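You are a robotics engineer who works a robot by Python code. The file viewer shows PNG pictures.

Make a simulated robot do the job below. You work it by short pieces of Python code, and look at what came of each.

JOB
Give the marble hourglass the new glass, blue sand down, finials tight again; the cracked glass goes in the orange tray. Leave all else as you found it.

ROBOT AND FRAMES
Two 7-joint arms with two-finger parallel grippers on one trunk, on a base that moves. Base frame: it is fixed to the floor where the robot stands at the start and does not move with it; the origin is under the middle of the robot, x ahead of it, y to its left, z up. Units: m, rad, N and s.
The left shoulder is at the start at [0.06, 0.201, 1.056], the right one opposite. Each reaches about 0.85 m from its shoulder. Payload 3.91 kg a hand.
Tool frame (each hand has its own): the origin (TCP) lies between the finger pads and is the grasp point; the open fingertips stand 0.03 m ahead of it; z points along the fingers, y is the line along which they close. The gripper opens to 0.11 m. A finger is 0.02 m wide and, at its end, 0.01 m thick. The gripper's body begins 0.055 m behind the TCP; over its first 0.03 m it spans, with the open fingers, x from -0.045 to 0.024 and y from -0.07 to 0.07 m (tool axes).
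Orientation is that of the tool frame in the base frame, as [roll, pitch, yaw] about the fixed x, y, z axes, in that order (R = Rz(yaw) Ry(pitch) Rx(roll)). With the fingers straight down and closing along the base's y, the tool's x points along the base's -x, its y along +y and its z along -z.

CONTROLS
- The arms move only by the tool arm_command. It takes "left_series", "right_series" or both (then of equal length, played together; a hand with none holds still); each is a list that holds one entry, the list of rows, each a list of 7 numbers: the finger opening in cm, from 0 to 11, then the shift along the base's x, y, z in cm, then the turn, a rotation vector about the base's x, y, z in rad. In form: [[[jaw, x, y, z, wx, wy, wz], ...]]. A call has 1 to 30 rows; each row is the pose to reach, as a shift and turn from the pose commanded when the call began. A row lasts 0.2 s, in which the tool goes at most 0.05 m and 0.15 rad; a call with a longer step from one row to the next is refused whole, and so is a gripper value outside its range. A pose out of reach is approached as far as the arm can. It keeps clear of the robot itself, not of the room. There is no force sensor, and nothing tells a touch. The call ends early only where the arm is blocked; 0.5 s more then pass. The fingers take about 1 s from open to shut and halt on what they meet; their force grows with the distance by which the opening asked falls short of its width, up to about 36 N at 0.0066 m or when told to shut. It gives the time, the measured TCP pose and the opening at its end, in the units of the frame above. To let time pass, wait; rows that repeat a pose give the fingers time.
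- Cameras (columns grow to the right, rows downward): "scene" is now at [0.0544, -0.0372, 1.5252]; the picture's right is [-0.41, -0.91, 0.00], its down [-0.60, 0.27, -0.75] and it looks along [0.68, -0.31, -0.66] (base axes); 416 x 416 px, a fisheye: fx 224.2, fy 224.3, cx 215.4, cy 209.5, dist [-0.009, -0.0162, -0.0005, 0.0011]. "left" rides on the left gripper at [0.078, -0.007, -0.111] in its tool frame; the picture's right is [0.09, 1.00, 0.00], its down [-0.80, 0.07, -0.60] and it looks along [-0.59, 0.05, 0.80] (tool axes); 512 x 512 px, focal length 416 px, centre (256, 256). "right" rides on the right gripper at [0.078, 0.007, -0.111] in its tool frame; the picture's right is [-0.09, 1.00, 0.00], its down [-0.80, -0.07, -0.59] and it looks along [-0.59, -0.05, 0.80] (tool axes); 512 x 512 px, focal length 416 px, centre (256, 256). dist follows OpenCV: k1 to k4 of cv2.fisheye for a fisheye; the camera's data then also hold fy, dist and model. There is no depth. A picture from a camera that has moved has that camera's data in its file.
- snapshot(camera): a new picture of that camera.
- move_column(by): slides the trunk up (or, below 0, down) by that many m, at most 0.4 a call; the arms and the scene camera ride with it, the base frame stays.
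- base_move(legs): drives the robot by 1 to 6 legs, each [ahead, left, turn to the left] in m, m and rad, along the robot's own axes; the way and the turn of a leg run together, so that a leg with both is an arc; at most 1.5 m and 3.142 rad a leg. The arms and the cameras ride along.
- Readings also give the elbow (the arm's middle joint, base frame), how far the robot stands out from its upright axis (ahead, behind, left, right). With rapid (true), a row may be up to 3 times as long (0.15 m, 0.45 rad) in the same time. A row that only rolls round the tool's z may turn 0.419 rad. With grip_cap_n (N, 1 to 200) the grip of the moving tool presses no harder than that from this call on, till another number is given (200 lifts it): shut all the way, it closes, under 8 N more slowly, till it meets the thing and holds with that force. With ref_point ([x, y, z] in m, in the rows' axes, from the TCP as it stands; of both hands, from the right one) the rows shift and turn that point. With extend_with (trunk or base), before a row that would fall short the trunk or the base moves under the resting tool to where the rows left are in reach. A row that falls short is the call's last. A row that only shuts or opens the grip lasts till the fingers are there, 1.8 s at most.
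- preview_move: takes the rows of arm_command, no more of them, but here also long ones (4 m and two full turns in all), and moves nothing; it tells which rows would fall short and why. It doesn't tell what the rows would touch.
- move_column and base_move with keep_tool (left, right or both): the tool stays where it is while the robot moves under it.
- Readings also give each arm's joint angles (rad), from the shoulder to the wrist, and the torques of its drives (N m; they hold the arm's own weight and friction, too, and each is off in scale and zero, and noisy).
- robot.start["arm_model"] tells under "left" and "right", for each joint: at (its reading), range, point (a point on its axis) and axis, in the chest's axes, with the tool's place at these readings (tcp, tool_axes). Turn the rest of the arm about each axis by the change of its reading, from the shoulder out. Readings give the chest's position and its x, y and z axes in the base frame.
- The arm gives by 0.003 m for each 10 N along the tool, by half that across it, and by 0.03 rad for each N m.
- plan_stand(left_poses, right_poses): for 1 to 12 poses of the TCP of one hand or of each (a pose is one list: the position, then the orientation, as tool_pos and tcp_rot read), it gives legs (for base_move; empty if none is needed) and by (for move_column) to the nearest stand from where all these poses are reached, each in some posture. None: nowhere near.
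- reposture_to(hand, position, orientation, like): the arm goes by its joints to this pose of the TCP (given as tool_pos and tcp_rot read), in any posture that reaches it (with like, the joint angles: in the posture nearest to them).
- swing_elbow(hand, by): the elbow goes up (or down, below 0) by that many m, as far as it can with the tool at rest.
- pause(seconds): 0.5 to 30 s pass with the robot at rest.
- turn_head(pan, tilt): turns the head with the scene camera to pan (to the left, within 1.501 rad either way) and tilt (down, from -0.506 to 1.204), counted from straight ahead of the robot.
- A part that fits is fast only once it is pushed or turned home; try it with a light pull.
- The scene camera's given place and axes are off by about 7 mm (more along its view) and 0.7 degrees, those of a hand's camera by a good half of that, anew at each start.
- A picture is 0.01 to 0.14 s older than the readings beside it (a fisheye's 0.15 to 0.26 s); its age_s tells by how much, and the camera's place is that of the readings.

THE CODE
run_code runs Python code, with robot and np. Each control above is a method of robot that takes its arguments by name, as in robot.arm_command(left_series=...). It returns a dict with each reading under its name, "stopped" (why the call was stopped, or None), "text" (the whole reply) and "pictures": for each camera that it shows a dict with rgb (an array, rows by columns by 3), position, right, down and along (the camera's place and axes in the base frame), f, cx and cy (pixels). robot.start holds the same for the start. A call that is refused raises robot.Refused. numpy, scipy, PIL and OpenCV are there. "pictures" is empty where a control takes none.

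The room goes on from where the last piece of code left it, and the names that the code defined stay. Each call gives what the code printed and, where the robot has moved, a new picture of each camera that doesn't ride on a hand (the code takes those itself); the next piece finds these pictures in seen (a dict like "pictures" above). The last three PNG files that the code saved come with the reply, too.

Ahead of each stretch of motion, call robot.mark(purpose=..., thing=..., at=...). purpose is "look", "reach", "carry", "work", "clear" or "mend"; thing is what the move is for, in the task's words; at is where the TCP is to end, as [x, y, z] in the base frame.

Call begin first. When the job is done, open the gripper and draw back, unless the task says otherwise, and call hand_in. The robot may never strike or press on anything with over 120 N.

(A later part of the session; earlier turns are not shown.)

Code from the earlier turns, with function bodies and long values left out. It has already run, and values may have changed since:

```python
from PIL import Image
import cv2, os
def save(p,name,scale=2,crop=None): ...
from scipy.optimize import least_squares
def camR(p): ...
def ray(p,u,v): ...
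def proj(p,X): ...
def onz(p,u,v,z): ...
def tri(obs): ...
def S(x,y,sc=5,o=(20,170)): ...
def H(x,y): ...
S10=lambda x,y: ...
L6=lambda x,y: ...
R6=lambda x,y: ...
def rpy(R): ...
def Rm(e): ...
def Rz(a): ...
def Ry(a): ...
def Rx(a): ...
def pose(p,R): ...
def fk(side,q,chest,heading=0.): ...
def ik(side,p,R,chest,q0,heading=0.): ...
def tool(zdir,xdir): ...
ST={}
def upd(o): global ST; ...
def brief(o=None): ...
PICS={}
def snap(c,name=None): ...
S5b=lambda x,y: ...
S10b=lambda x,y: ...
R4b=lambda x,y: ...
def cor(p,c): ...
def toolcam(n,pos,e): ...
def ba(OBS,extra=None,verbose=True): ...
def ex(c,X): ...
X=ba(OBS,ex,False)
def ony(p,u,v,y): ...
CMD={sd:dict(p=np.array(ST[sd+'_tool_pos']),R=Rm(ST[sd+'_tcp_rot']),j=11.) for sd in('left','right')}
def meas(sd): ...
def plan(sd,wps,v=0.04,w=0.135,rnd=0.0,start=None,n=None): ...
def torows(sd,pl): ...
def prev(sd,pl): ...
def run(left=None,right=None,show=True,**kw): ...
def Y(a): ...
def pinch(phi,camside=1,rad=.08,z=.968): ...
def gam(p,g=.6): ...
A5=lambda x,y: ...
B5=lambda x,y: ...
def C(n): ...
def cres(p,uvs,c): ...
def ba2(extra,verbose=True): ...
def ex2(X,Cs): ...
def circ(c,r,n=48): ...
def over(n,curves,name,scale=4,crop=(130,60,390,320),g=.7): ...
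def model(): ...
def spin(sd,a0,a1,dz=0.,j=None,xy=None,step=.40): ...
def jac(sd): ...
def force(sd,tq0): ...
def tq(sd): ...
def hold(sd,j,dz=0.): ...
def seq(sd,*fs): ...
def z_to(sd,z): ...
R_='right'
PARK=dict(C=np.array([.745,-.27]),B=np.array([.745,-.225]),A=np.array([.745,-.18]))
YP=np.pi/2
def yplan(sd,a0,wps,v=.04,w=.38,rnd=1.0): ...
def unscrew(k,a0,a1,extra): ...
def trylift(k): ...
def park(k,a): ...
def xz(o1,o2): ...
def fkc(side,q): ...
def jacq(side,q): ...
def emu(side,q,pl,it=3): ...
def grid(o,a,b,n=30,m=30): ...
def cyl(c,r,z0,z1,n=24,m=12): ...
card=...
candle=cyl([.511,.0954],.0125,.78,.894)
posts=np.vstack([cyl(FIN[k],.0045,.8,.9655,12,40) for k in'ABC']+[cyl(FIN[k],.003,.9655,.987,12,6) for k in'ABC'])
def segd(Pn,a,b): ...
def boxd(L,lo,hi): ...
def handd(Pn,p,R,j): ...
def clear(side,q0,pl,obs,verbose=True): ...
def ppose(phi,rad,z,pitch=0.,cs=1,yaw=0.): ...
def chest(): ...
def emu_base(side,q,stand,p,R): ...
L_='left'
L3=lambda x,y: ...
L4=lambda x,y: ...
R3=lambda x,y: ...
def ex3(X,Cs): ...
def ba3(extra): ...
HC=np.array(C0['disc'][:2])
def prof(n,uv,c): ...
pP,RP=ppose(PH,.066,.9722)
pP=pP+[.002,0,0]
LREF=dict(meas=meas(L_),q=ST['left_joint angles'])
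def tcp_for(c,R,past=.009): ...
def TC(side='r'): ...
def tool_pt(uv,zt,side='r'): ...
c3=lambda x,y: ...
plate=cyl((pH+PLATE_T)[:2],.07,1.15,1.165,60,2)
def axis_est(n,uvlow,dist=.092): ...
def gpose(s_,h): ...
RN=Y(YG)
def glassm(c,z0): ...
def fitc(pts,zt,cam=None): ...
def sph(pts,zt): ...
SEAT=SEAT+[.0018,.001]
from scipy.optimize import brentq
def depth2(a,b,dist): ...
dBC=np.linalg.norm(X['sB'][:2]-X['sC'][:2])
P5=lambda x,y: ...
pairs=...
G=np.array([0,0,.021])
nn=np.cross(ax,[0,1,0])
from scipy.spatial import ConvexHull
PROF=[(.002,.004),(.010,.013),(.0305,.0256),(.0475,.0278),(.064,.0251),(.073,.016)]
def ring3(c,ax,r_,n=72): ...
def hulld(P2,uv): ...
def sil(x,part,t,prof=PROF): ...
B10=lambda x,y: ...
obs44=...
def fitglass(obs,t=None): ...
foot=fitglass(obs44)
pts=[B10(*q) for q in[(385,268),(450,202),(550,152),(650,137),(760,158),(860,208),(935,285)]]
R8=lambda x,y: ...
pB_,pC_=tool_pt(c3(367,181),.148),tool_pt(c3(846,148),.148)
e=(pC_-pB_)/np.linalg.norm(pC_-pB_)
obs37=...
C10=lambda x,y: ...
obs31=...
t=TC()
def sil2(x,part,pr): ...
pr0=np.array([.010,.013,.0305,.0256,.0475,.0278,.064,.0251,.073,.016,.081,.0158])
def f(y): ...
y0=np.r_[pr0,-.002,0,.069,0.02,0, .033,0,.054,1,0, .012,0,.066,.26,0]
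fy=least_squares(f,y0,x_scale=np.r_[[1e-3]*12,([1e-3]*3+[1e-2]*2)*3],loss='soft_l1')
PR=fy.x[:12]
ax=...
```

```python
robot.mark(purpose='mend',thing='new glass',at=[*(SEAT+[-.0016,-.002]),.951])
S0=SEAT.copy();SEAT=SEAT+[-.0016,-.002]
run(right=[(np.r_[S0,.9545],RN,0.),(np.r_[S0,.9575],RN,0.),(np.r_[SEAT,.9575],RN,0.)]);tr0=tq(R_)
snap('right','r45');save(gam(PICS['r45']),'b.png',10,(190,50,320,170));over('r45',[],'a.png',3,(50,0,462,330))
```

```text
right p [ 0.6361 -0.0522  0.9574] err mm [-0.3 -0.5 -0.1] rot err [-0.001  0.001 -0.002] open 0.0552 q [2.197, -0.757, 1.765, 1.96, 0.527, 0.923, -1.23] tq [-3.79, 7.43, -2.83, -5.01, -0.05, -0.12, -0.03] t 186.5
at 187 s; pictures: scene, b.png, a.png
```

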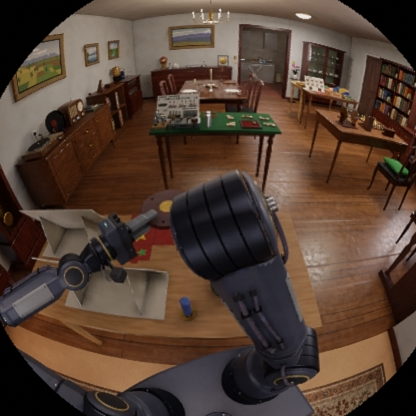

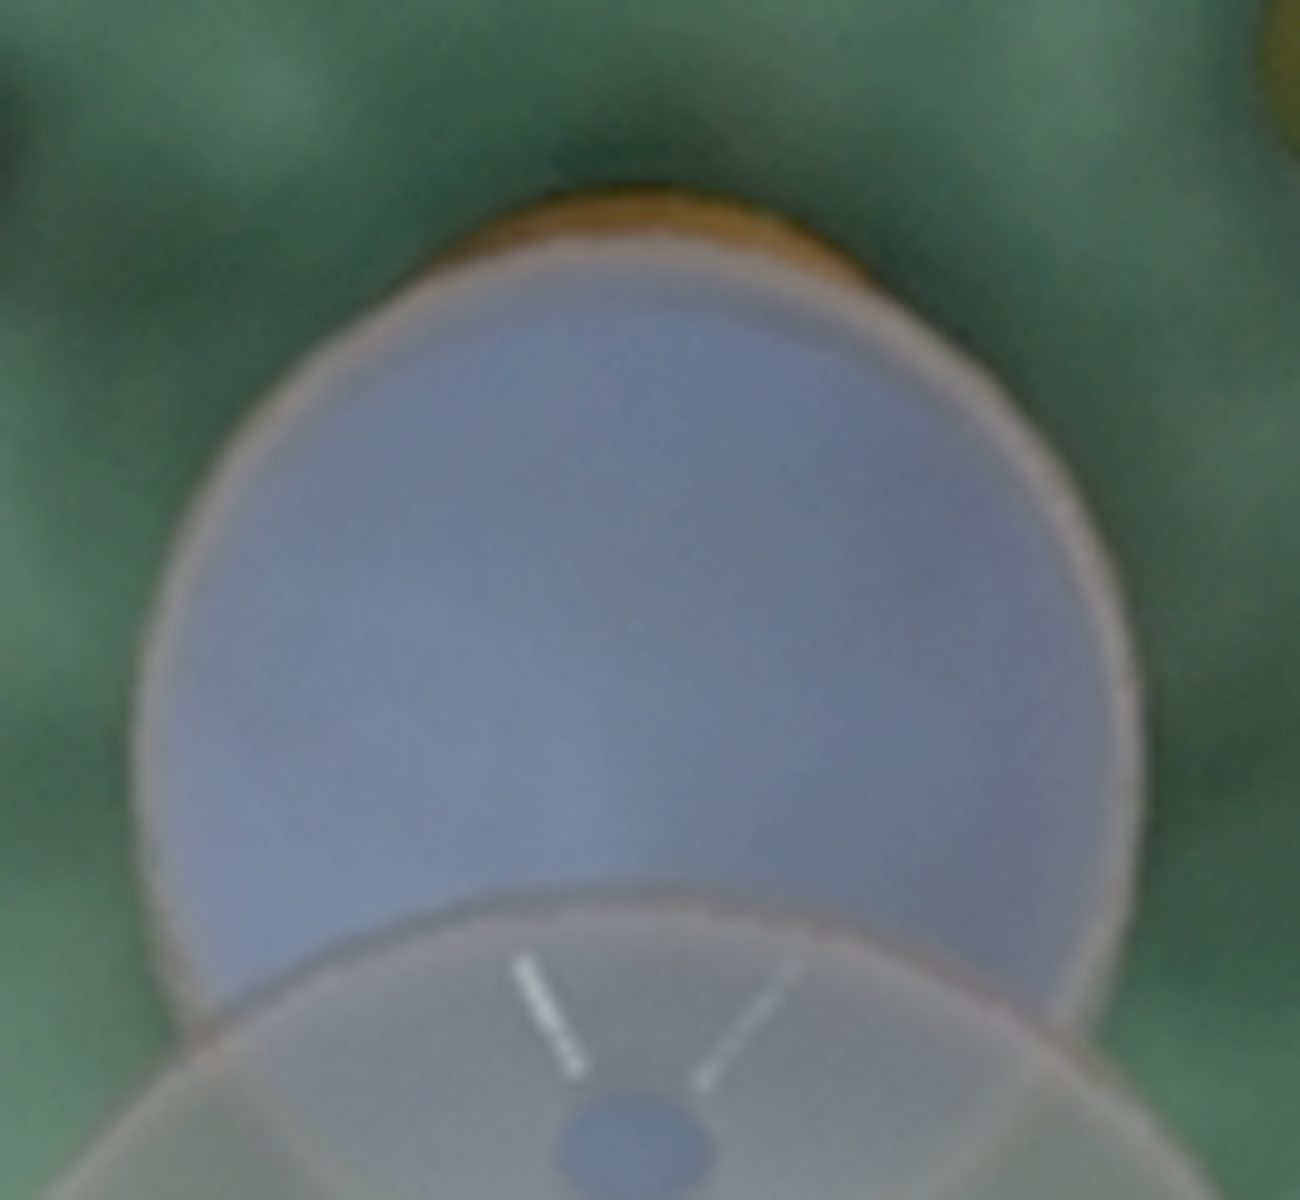

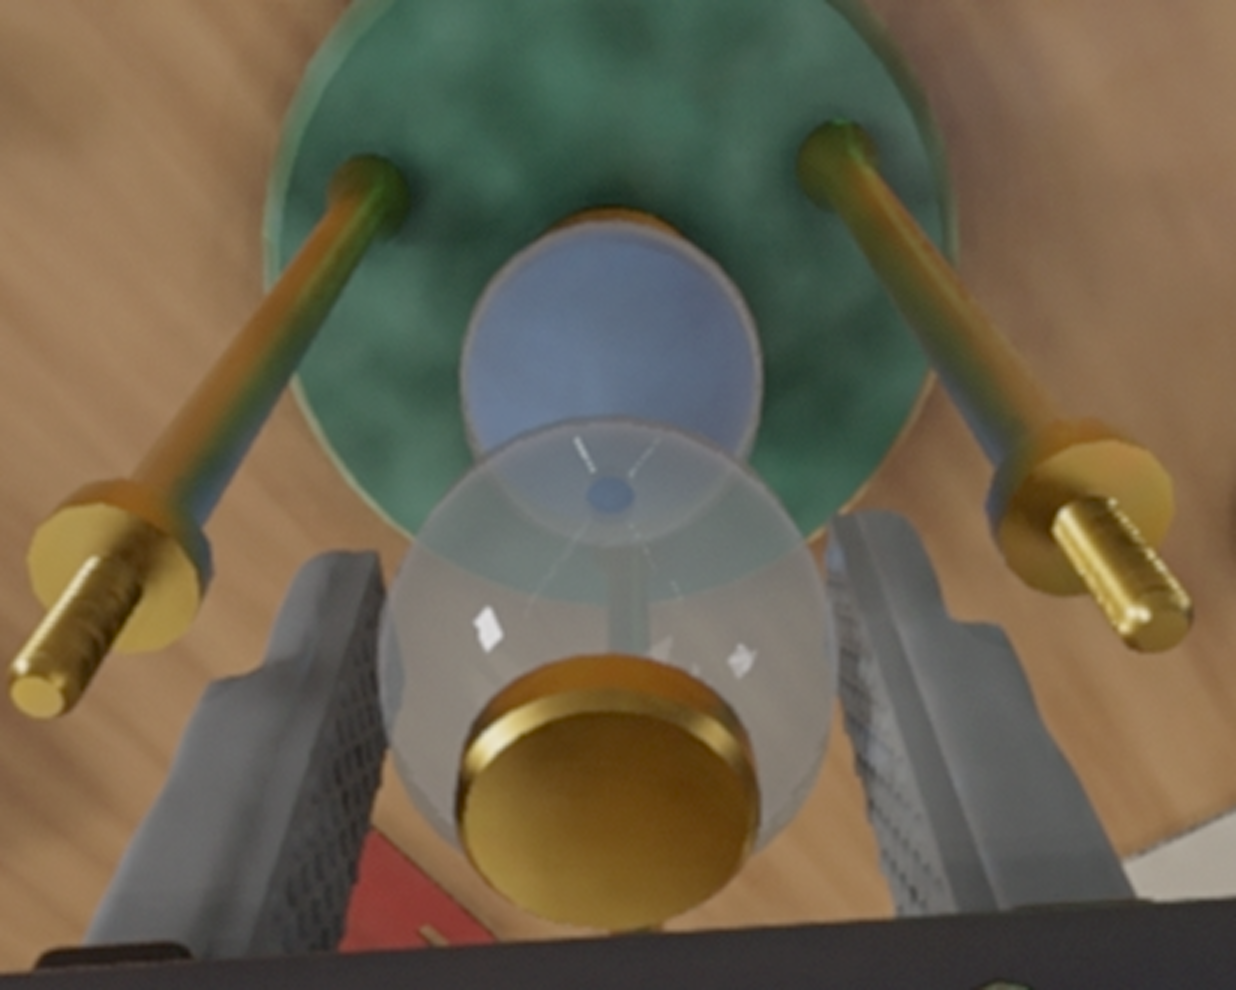

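```python
SEAT=SEAT+.0004*np.array([-.5,-.866])
run(right=[(np.r_[SEAT,z],RN,0.) for z in(.9565,.9545,.9525)]);F=force(R_,tr0);print(F)
if F[2]>-3:
    run(right=[(np.r_[SEAT,z],RN,0.) for z in(.951,.9495)]);print(force(R_,tr0))
snap('right','r46');save(gam(PICS['r46']),'b.png',10,(190,50,320,170));over('r46',[],'a.png',3,(50,0,462,330))
```

```text
right p [ 0.6367 -0.0523  0.952 ] err mm [ 0.5 -0.3 -0.5] rot err [ 0.001  0.    -0.002] open 0.0552 q [2.211, -0.763, 1.78, 1.965, 0.538, 0.908, -1.237] tq [-3.3, 7.06, -2.55, -5.26, 0.04, -0.09, -0.02] t 187.5
[ 0.6933  0.1476 -1.2988]
right p [ 0.6369 -0.0515  0.95  ] err mm [0.7 0.5 0.5] rot err [ 0.001  0.    -0.002] open 0.0552 q [2.217, -0.766, 1.787, 1.969, 0.541, 0.899, -1.241] tq [-2.84, 7.52, -2.55, -4.73, 0.01, -0.15, -0.05] t 188.4
[ 0.3661 -0.3289 -2.3394]
at 188 s; pictures: scene, b.png, a.png
```

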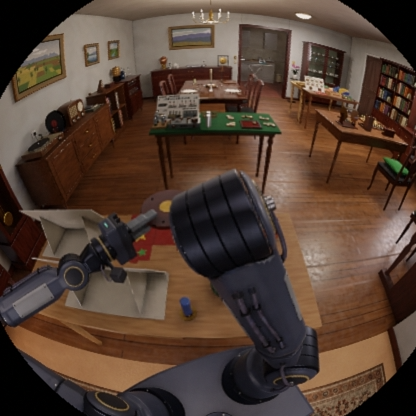

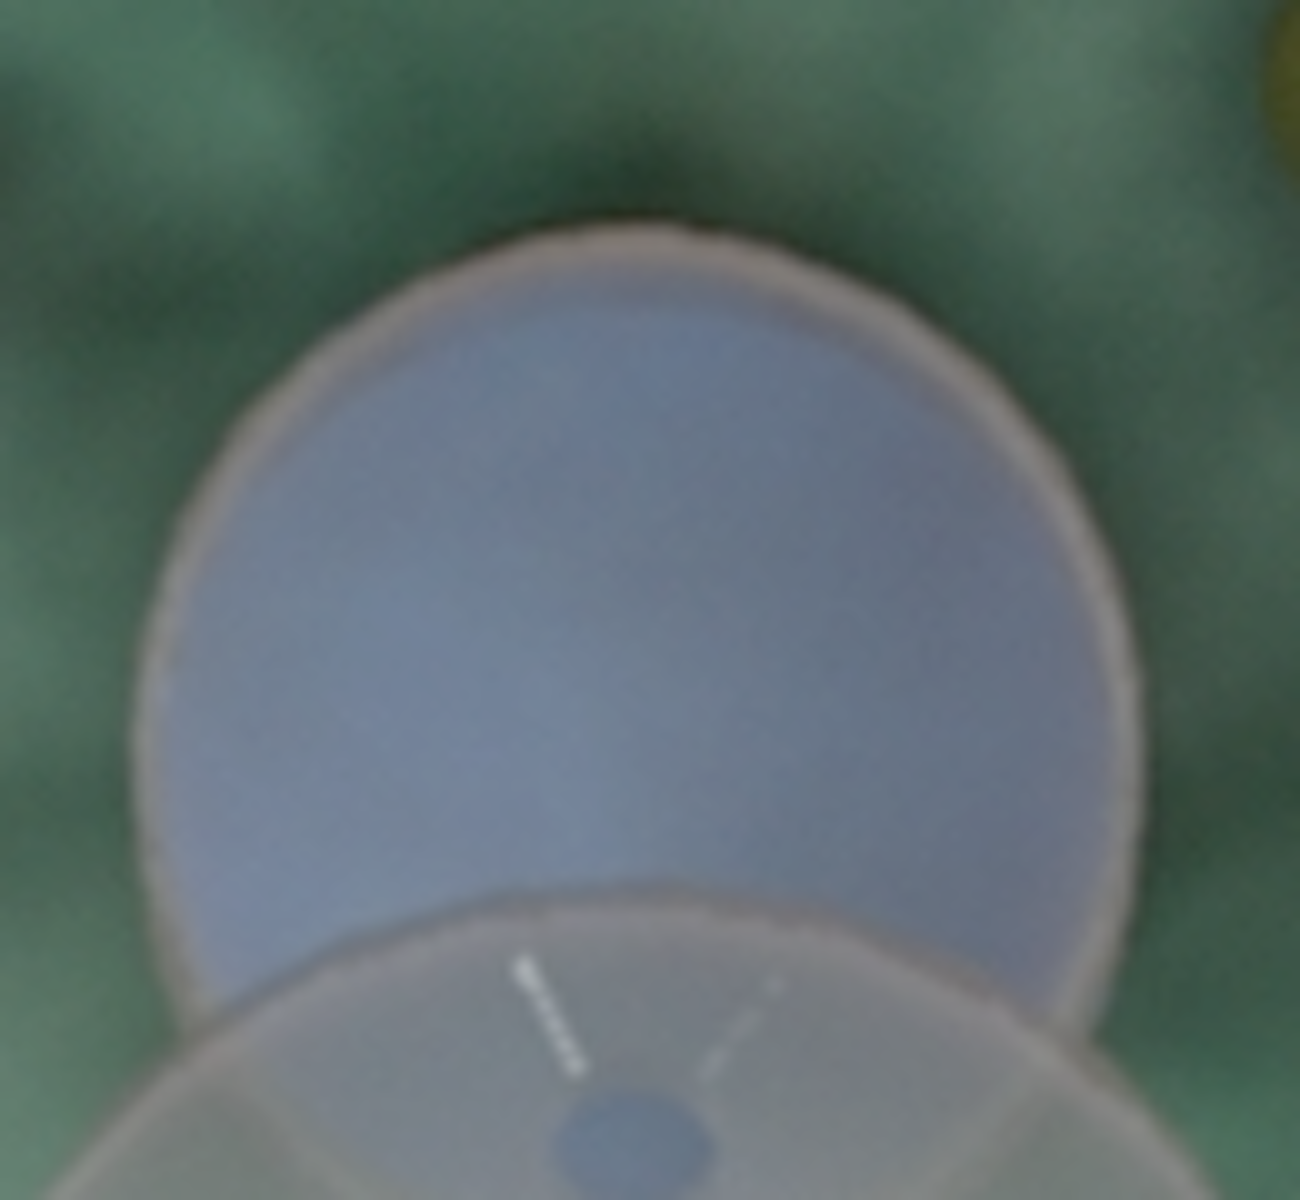

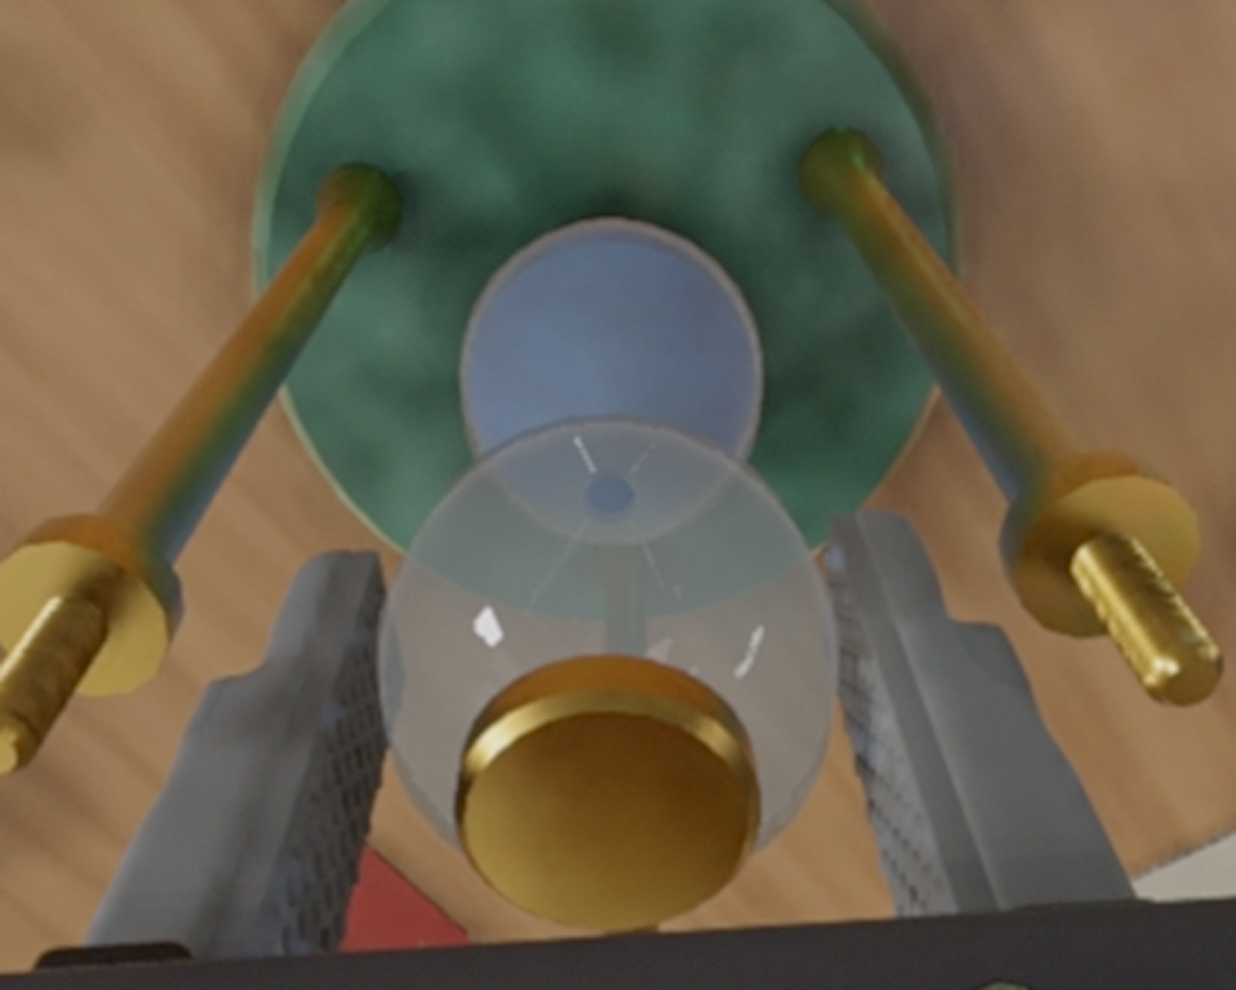

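```python
robot.mark(purpose='work',thing='new glass',at=[*SEAT,.9485])
run(right=hold(R_,0.,-.0013));F=force(R_,tr0);print(F)
if F[2]>-4:
    run(right=hold(R_,0.,-.0013));print(force(R_,tr0))
robot.mark(purpose='clear',thing='new glass',at=[*SEAT,1.04])
run(right=hold(R_,6.5))
snap('right','r47');over('r47',[],'a.png',3,(50,0,462,330))
```

```text
right p [ 0.6364 -0.0522  0.9489] err mm [ 0.2 -0.2  0.7] rot err [ 0.001  0.    -0.002] open 0.0552 q [2.217, -0.78, 1.773, 1.969, 0.564, 0.908, -1.262] tq [-2.79, 6.51, -2.31, -4.36, 0.06, -0.24, -0.01] t 188.9
[ 1.0574 -0.3635 -5.591 ]
right p [ 0.6357 -0.0524  0.9486] err mm [-0.5 -0.4  0.4] rot err [ 0.003  0.003 -0.001] open 0.0653 q [2.22, -0.782, 1.777, 1.967, 0.565, 0.909, -1.264] tq [-3.65, 7.19, -2.71, -4.35, 0.02, -0.12, 0.01] t 189.4
at 189 s; pictures: scene, a.png
```

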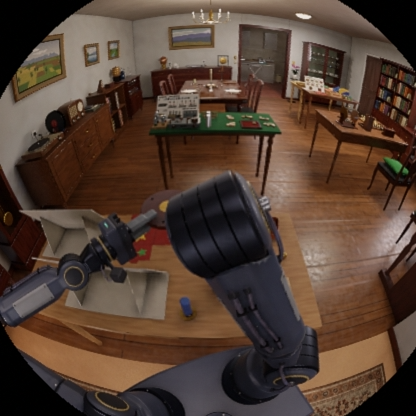

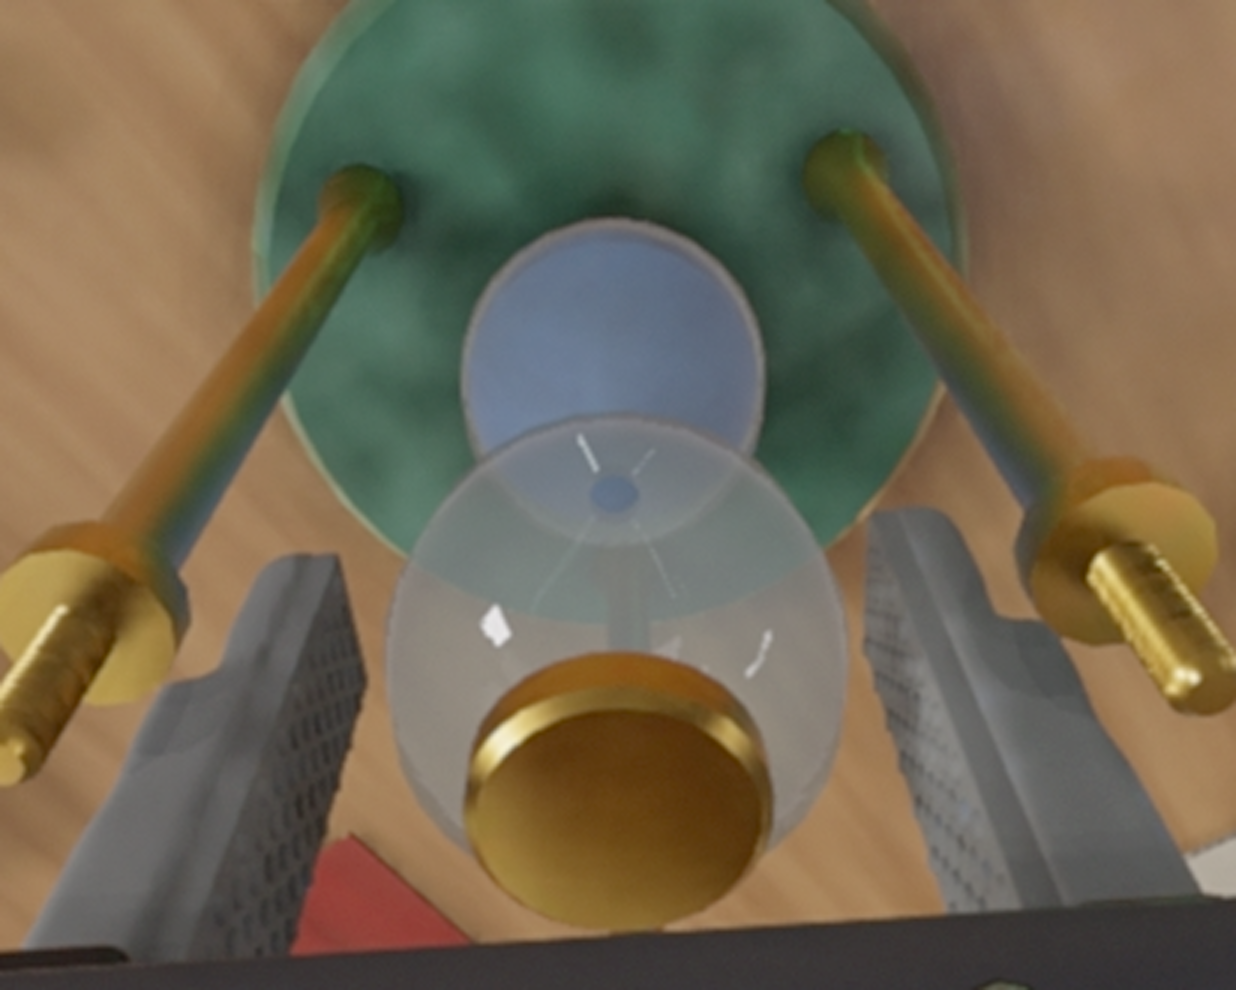

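```python
a,b=c3(84,628),c3(1122,564);zc=depth2(a,b,dBC);A_,B_=tool_pt(a,zc),tool_pt(b,zc);e=(B_-A_)/np.linalg.norm(B_-A_);print('frame axis',(A_+B_)/2-.0265*np.array([e[1],-e[0],0]))
zc2=depth2(c3(465,810),c3(772,806),.0322)-.0014;print('cap',fitc([c3(*q) for q in[(618,712),(620,929),(472,815),(764,808)]],zc2),zc2)
up=np.r_[SEAT,1.06]
plU=plan(R_,[(np.r_[SEAT,1.0],None,None),(up,None,None)],v=.03)
q1=emu(R_,ST['right_joint angles'],plU)[-1][0];print(q1)
pw=np.r_[PARK['A'],1.03]
for like in([.5,.4,.3,1.5,-.5,1.3,-1.],[.8,.4,.6,1.5,-.5,1.3,-1.]):
    q2,e_,a_=ik(R_,pw,Y(YP),np.array(ST['chest position']),np.array(like),.435);print('goal',q2.round(2),e_)
    for u in np.linspace(0,1,7):
        p,R,pts=fkc(R_,q1+(q2-q1)*u);print('   ',p.round(3),R[:,2].round(2),pts[3].round(2),round(min(handd(plate,p,R,6.5).values()),3),round(min(handd(posts,p,R,6.5).values()),3))
st=dict(p=up,R=RN,j=6.5)
pl=plan(R_,[(pw+[0,0,.02],Y(YP),4),(np.r_[PARK['A'],.82],None,None)],start=st);E_=emu(R_,q1,pl);print('plain',E_[-1][0].round(2),E_[-1][1][3])
```

```text
frame axis [-0.0003  0.0009 -0.0153]
cap [-0.0032  0.0009  0.015 ] -0.011678341776803521
[ 1.9778 -0.6892  1.5099  1.7872  0.3985  1.2439 -1.1399]
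goal [ 0.59  0.35  0.33  1.48 -0.47  1.26 -1.29] 1.023962201005813e-06
    [ 0.636 -0.052  1.06 ] [-0. -0. -1.] [ 0.34 -0.02  1.37] 0.035 0.045
    [ 0.644 -0.08   1.124] [ 0.14  0.06 -0.99] [ 0.31 -0.09  1.39] 0.07 0.105
    [ 0.653 -0.118  1.157] [ 0.2   0.12 -0.97] [ 0.3  -0.15  1.39] 0.121 0.139
    [ 0.67  -0.155  1.157] [ 0.21  0.16 -0.97] [ 0.32 -0.21  1.39] 0.159 0.141
    [ 0.694 -0.181  1.128] [ 0.16  0.16 -0.97] [ 0.35 -0.25  1.37] 0.182 0.122
    [ 0.721 -0.189  1.079] [ 0.07  0.11 -0.99] [ 0.41 -0.27  1.35] 0.194 0.094
    [ 0.744 -0.181  1.023] [-0.01 -0.01 -1.  ] [ 0.46 -0.26  1.33] 0.191 0.08
goal [ 0.8   0.39  0.62  1.48 -0.59  1.31 -1.21] 5.666604511838884e-07
    [ 0.636 -0.052  1.06 ] [-0. -0. -1.] [ 0.34 -0.02  1.37] 0.035 0.045
    [ 0.642 -0.079  1.117] [ 0.11  0.04 -0.99] [ 0.32 -0.09  1.39] 0.068 0.098
    [ 0.651 -0.114  1.147] [ 0.16  0.09 -0.98] [ 0.31 -0.15  1.39] 0.113 0.131
    [ 0.668 -0.15   1.149] [ 0.17  0.12 -0.98] [ 0.33 -0.21  1.38] 0.151 0.133
    [ 0.691 -0.176  1.124] [ 0.13  0.12 -0.98] [ 0.36 -0.26  1.37] 0.176 0.117
    [ 0.719 -0.187  1.08 ] [ 0.06  0.08 -0.99] [ 0.41 -0.28  1.34] 0.191 0.093
    [ 0.744 -0.181  1.023] [-0.01 -0.01 -1.  ] [ 0.47 -0.29  1.31] 0.191 0.08
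plain [ 1.08  0.89  0.9   1.63  1.95 -1.07  2.28] [ 0.5375 -0.3596  1.1735]
at 189 s; pictures: none, as the robot has not moved
```

```python
run(right=plU)
snap('right','r48');over('r48',glassm(HC,.80),'a.png',3,(50,0,462,330))
robot.mark(purpose='reach',thing='far left finial',at=list(pw))
like=[0.59,0.35,0.33,1.48,-0.47,1.26,-1.29]
o=upd(robot.reposture_to(hand='right',position=list(map(float,pw)),orientation=list(map(float,rpy(Y(YP)))),like=like));brief();print(ST['right_elbow'])
CMD[R_]=dict(p=pw.copy(),R=Y(YP),j=6.5)
snap('right','r49');save(PICS['r49'],'b.png',2)
```

```text
right p [ 0.637  -0.0514  1.0603] err mm [0.8 0.6 0.3] rot err [ 0.003  0.003 -0.001] open 0.0653 q [1.979, -0.688, 1.513, 1.798, 0.401, 1.234, -1.14] tq [-2.58, 4.43, -2.27, -5.77, 0.02, -0.1, -0.02] t 191.0
left [0.583  0.1636 1.1568] [-1.574 -0.002 -2.32 ] open 0.0115 q [ 0.766  0.944  1.459  2.089 -0.67  -0.063  1.052] tq [ -6.85 -11.72  11.73  -3.03  -0.22  -1.19  -0.01]
right [ 0.7445 -0.179   1.0312] [ 3.138 -0.001 -1.572] open 0.0653 q [ 0.579  0.333  0.316  1.487 -0.456  1.253 -1.299] tq [ -2.83 -12.71   2.69  -5.94   0.01  -0.07   0.  ]
stopped None clock 194.5 chest [0.1637, 0.0072, 1.0578] [0.1508, 0.0021, 0.435]
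[0.4433, -0.2712, 1.3331]
at 195 s; pictures: scene, a.png, b.png
```

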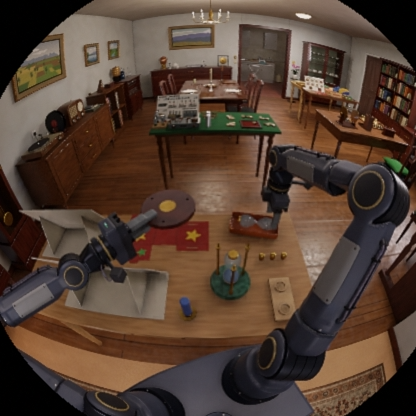

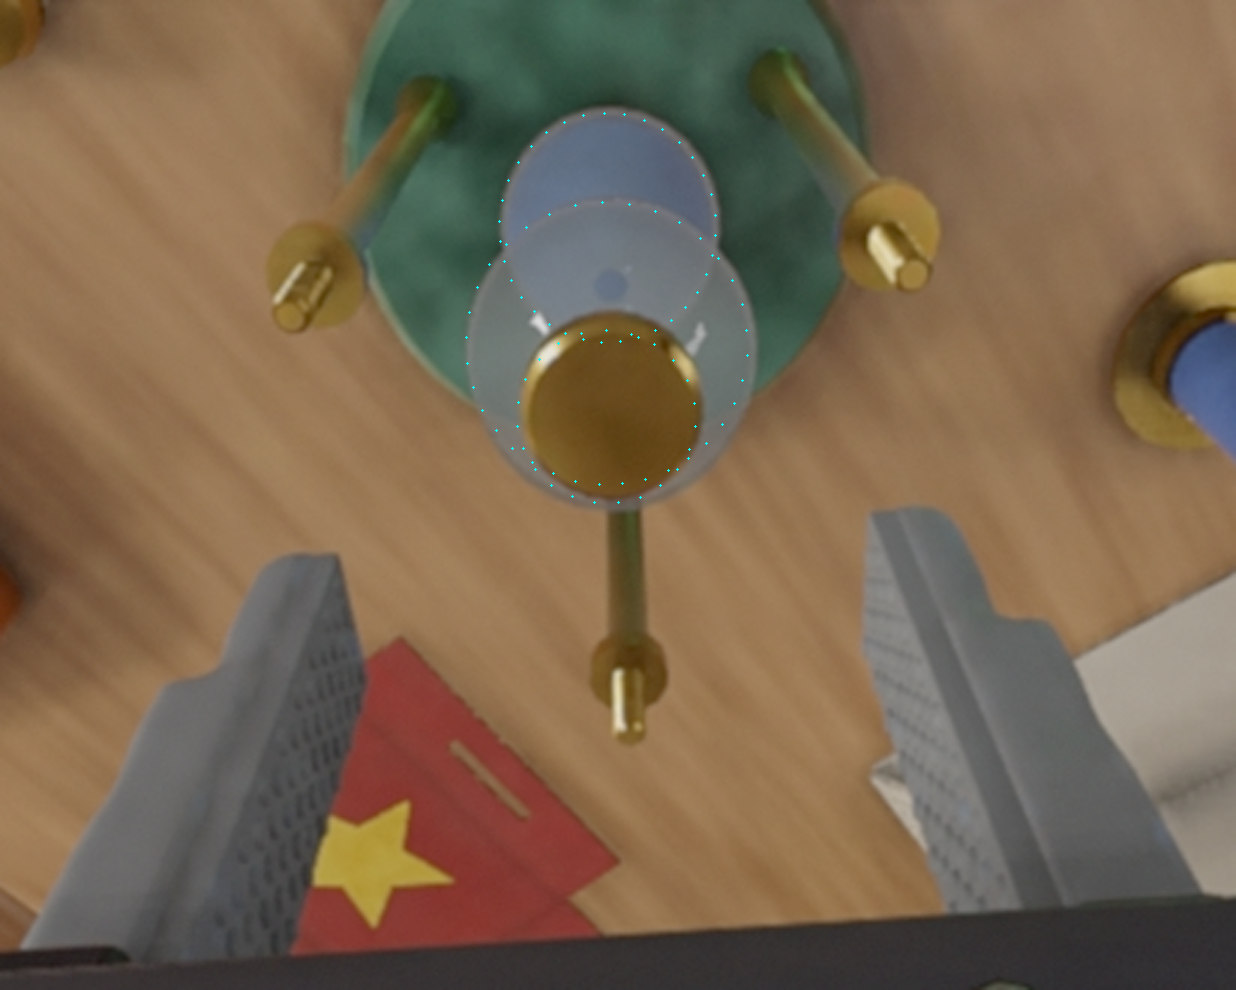

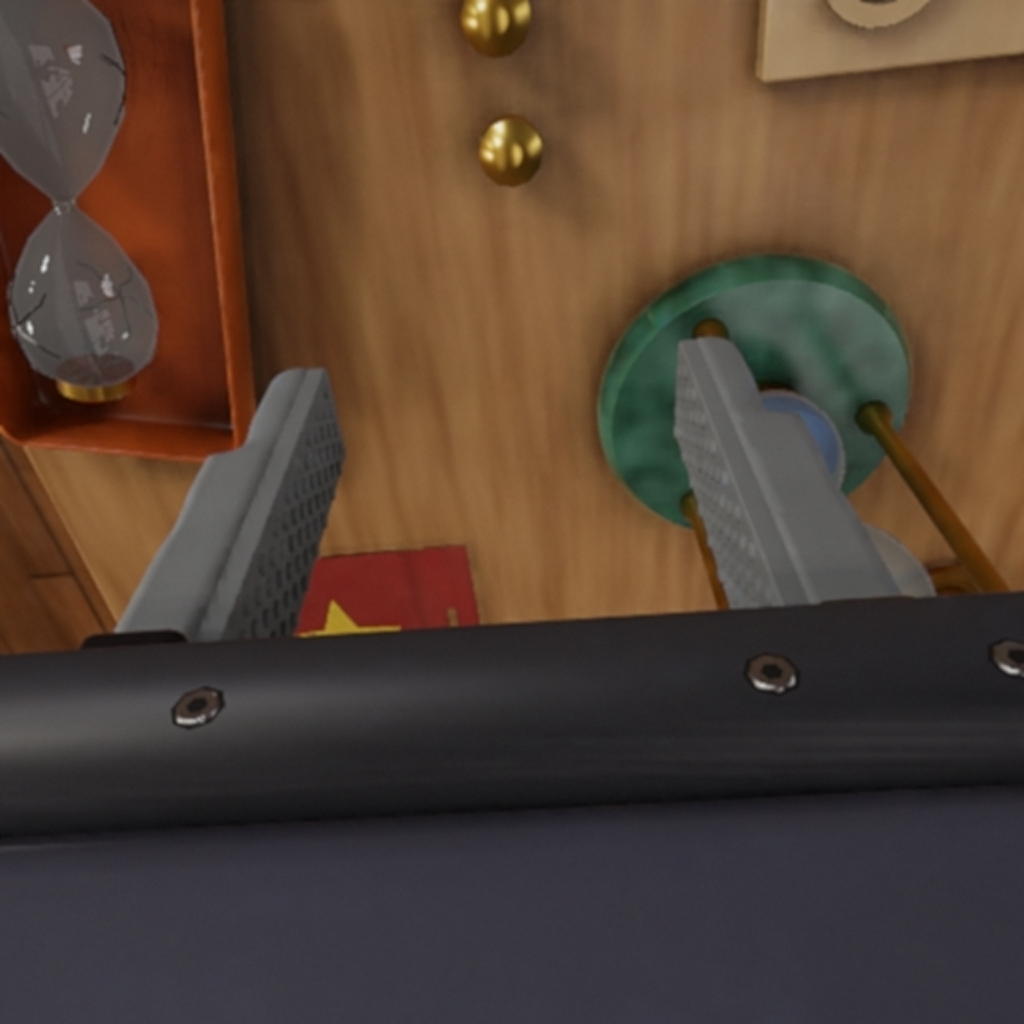

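```python
robot.mark(purpose='carry',thing='top plate',at=list(pP))
plL=plan(L_,[(pP+[-.005,.02,.15],None,None),(pP+[0,0,.07],None,None),(pP+[0,0,.034],None,None)],v=.04,rnd=1.)+[(pP+[0,0,z],RP,0.) for z in(.029,.026)]
plR=plan(R_,[(np.r_[PARK['A'],.862],Y(YP),4.0)],v=.03)
clear(L_,ST['left_joint angles'],plL,dict(card=card,candle=candle))
clear(R_,ST['right_joint angles'],plR,dict(posts=posts,plate=cyl(HC,.07,.96,1.13,60,18)))
run(left=plL,right=plR,grip_cap_n=200)
snap('left','l9');over('l9',[],'a.png',3,(100,0,512,330),1)
a=PICS['l8']['rgb'].mean(2);b=PICS['l9']['rgb'].mean(2)
Image.fromarray(cv2.resize(np.dstack([a,b,b]).astype(np.uint8)[40:300,230:420],None,fx=5,fy=5,interpolation=cv2.INTER_CUBIC)).save('b.png')
print(LREF)
```

```text
{'card': (np.float64(0.034), 'body', 2), 'candle': (np.float64(0.047), 'body', 9)} jm (np.float64(0.52), 4, 2) err 0.0 n 10 q [ 0.03  1.19  0.74  2.1  -0.53 -0.83  0.79] elbow [0.396 0.395 1.162]
{'posts': (np.float64(0.04), 'body', 4), 'plate': (np.float64(0.028), 'body', 6)} jm (np.float64(0.79), 6, 0) err 0.0 n 7 q [ 0.62  0.6   0.22  1.64 -0.6   0.84 -1.19] elbow [ 0.529 -0.265  1.275]
left p [ 0.5876 -0.0063  0.9962] err mm [-2.3  0.2 -2. ] rot err [0.004 0.004 0.003] open 0.0115 q [0.04, 1.208, 0.742, 2.119, -0.52, -0.846, 0.768] tq [-7.46, -14.14, 11.13, -0.96, -1.03, -0.98, 0.05] t 197.9
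right p [ 0.7449 -0.1806  0.8621] err mm [-0.1 -0.6  0.1] rot err [-0.001  0.006 -0.001] open 0.0399 q [0.614, 0.6, 0.211, 1.642, -0.595, 0.833, -1.196] tq [-4.02, -15.11, 2.31, -3.98, -0.07, -0.1, 0.04] t 197.9
{'meas': (array([ 0.5885, -0.0058,  0.997 ]), array([[-0.6803, -0.001 ,  0.7329],
       [-0.7329,  0.0051, -0.6803],
       [-0.003 , -1.    , -0.0042]])), 'q': [0.051, 1.215, 0.752, 2.117, -0.517, -0.838, 0.75]}
at 198 s; pictures: scene, a.png, b.png
```

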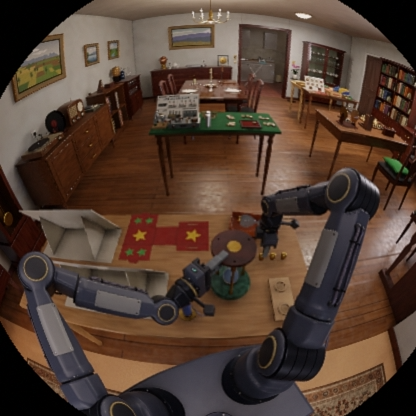

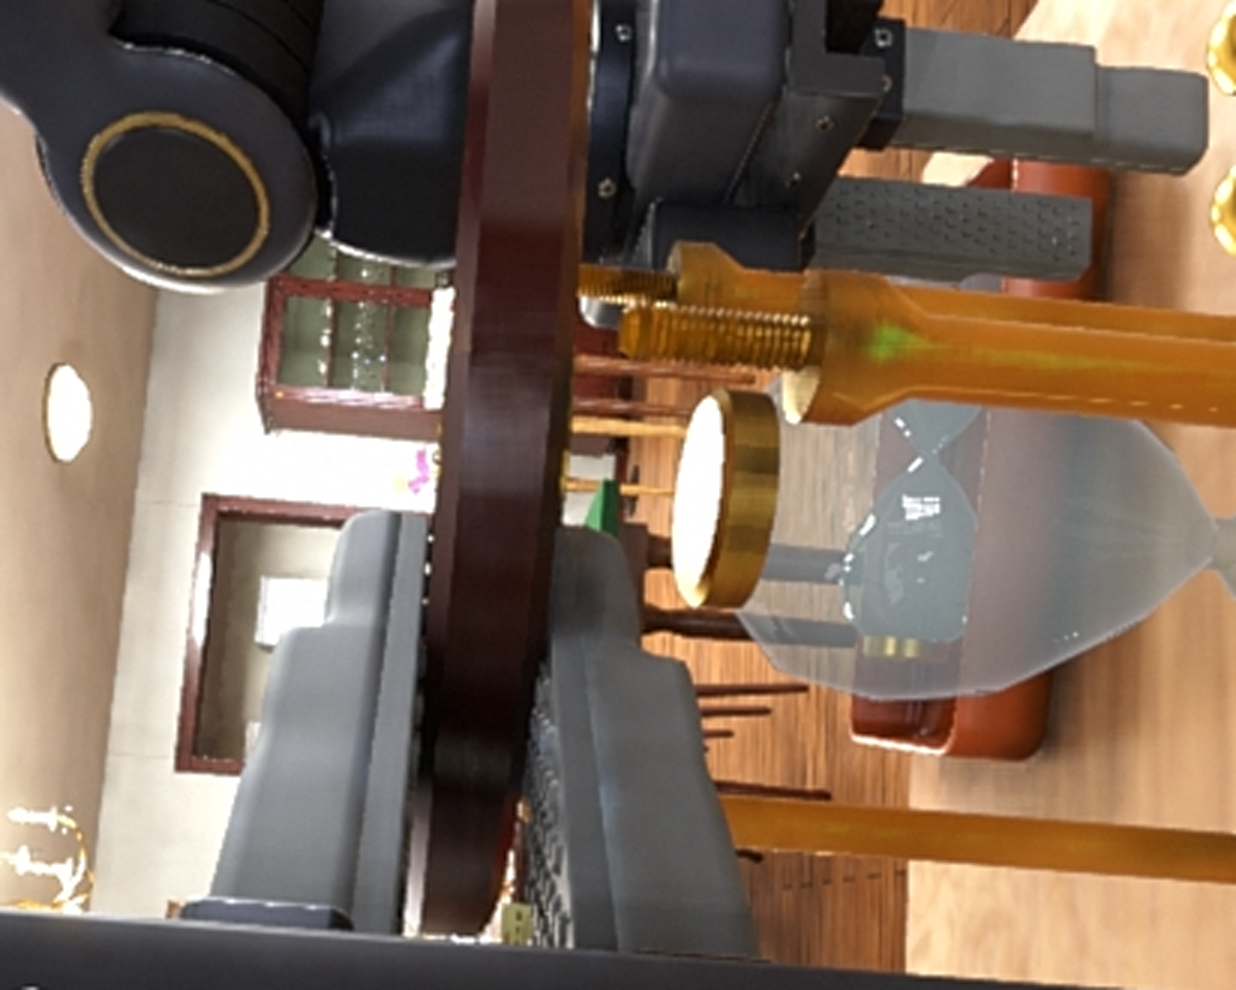

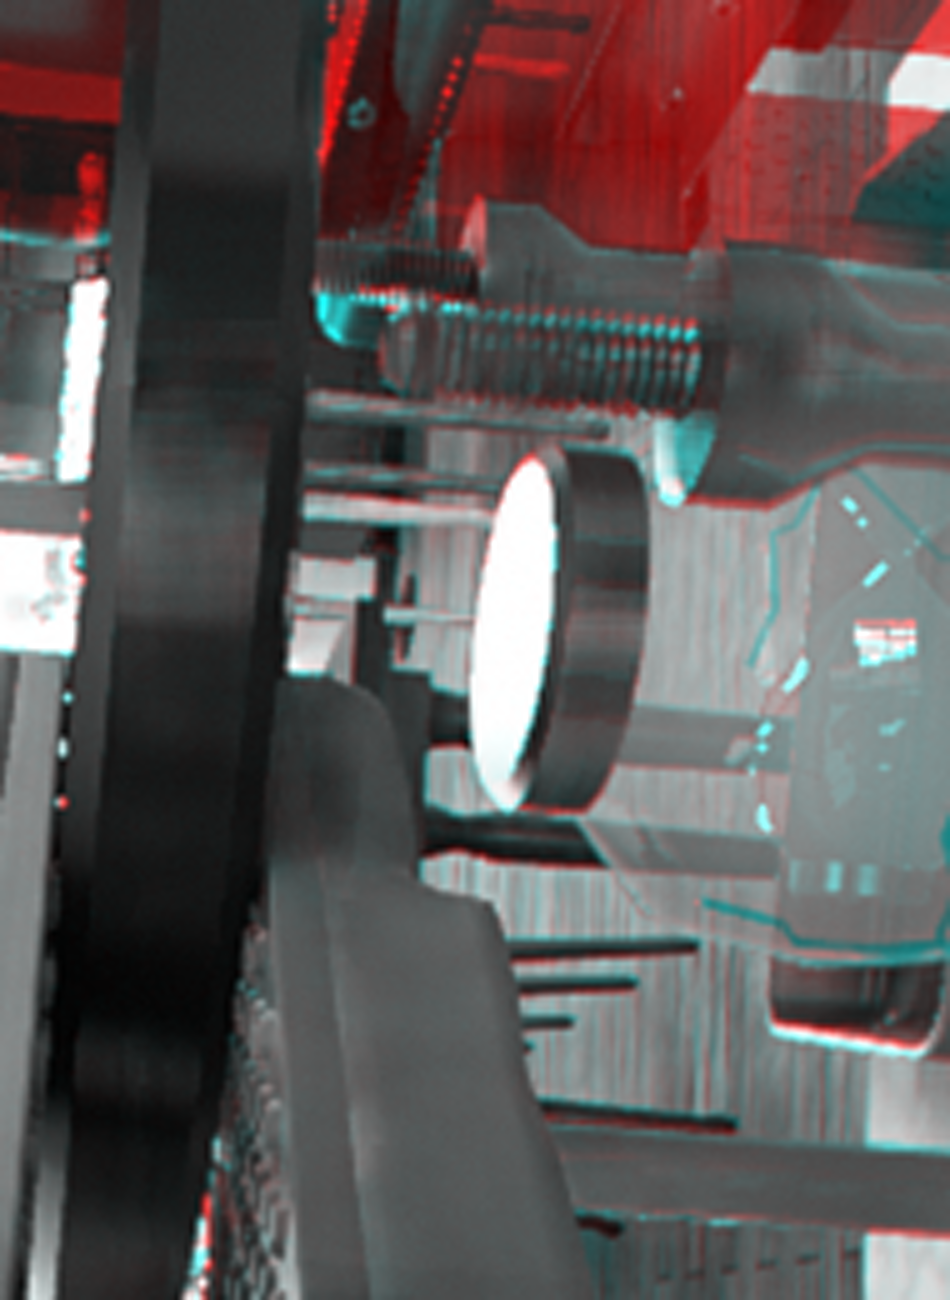

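```python
pP2=pP+[0,.0003,0];tl0=tq(L_)
run(left=[(pP2+[0,0,z],RP,0.) for z in(.0235,.021,.0185)]);F=force(L_,tl0);print(F)
snap('left','l10');over('l10',[],'a.png',3,(100,0,512,330),1)
```

```text
left p [ 0.5864 -0.0067  0.9902] err mm [-3.5 -0.5 -0.5] rot err [0.004 0.004 0.003] open 0.0115 q [0.049, 1.229, 0.731, 2.114, -0.541, -0.852, 0.766] tq [-7.38, -14.03, 11.25, -1.02, -1.09, -1.03, -0.04] t 198.8
[ 0.0461 -0.0558  0.2292]
at 199 s; pictures: scene, a.png
```

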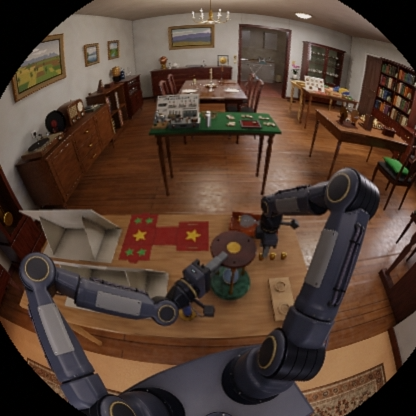

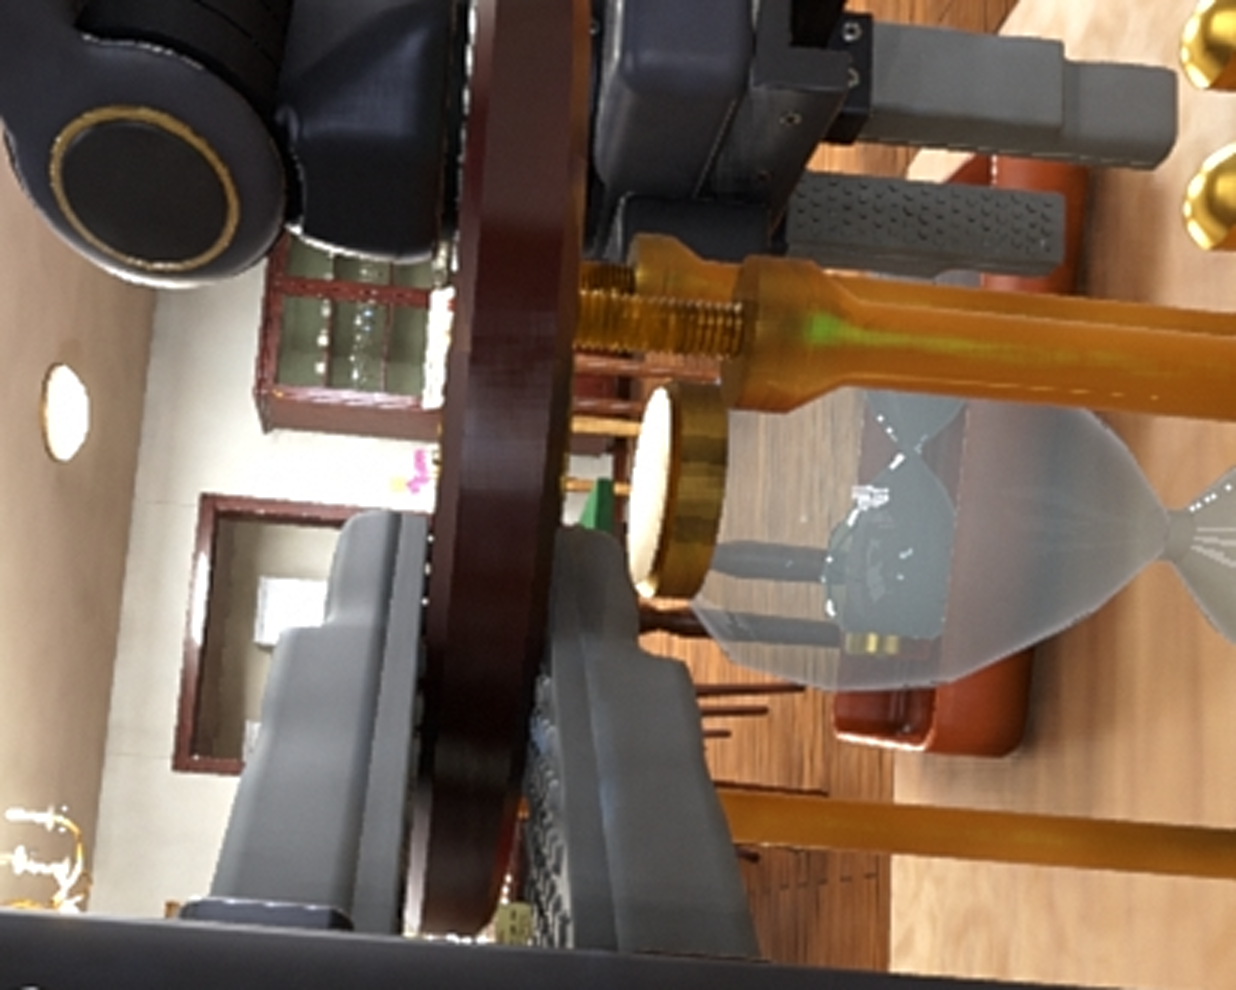

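```python
run(left=[(pP2+[0,0,z],RP,0.) for z in(.016,.013)]);F=force(L_,tl0);print(F)
if F[2]>-4:
    run(left=[(pP2+[0,0,z],RP,0.) for z in(.009,.005,.002,0.,-.0008)]);print(force(L_,tl0))
snap('left','l11');over('l11',[],'a.png',3,(100,0,512,330),1)
a=PICS['l6']['rgb'].mean(2);b=PICS['l11']['rgb'].mean(2)
Image.fromarray(cv2.resize(np.dstack([a,b,b]).astype(np.uint8)[40:300,200:390],None,fx=5,fy=5,interpolation=cv2.INTER_CUBIC)).save('b.png')
```

```text
left p [ 0.5872 -0.0056  0.9846] err mm [-2.7  0.6 -0.6] rot err [0.004 0.004 0.003] open 0.0115 q [0.051, 1.244, 0.724, 2.11, -0.555, -0.857, 0.763] tq [-8.2, -13.8, 10.86, -0.93, -1.04, -1.04, -0.02] t 199.5
[ 0.0342 -1.1592 -0.4059]
left p [ 0.5883 -0.0058  0.971 ] err mm [-1.6  0.4 -0.4] rot err [0.003 0.    0.001] open 0.0115 q [0.051, 1.274, 0.691, 2.1, -0.595, -0.878, 0.773] tq [-7.06, -13.71, 10.88, -0.65, -1.04, -0.83, 0.08] t 200.8
[-0.6295  0.9075 -0.6223]
at 201 s; pictures: scene, a.png, b.png
```

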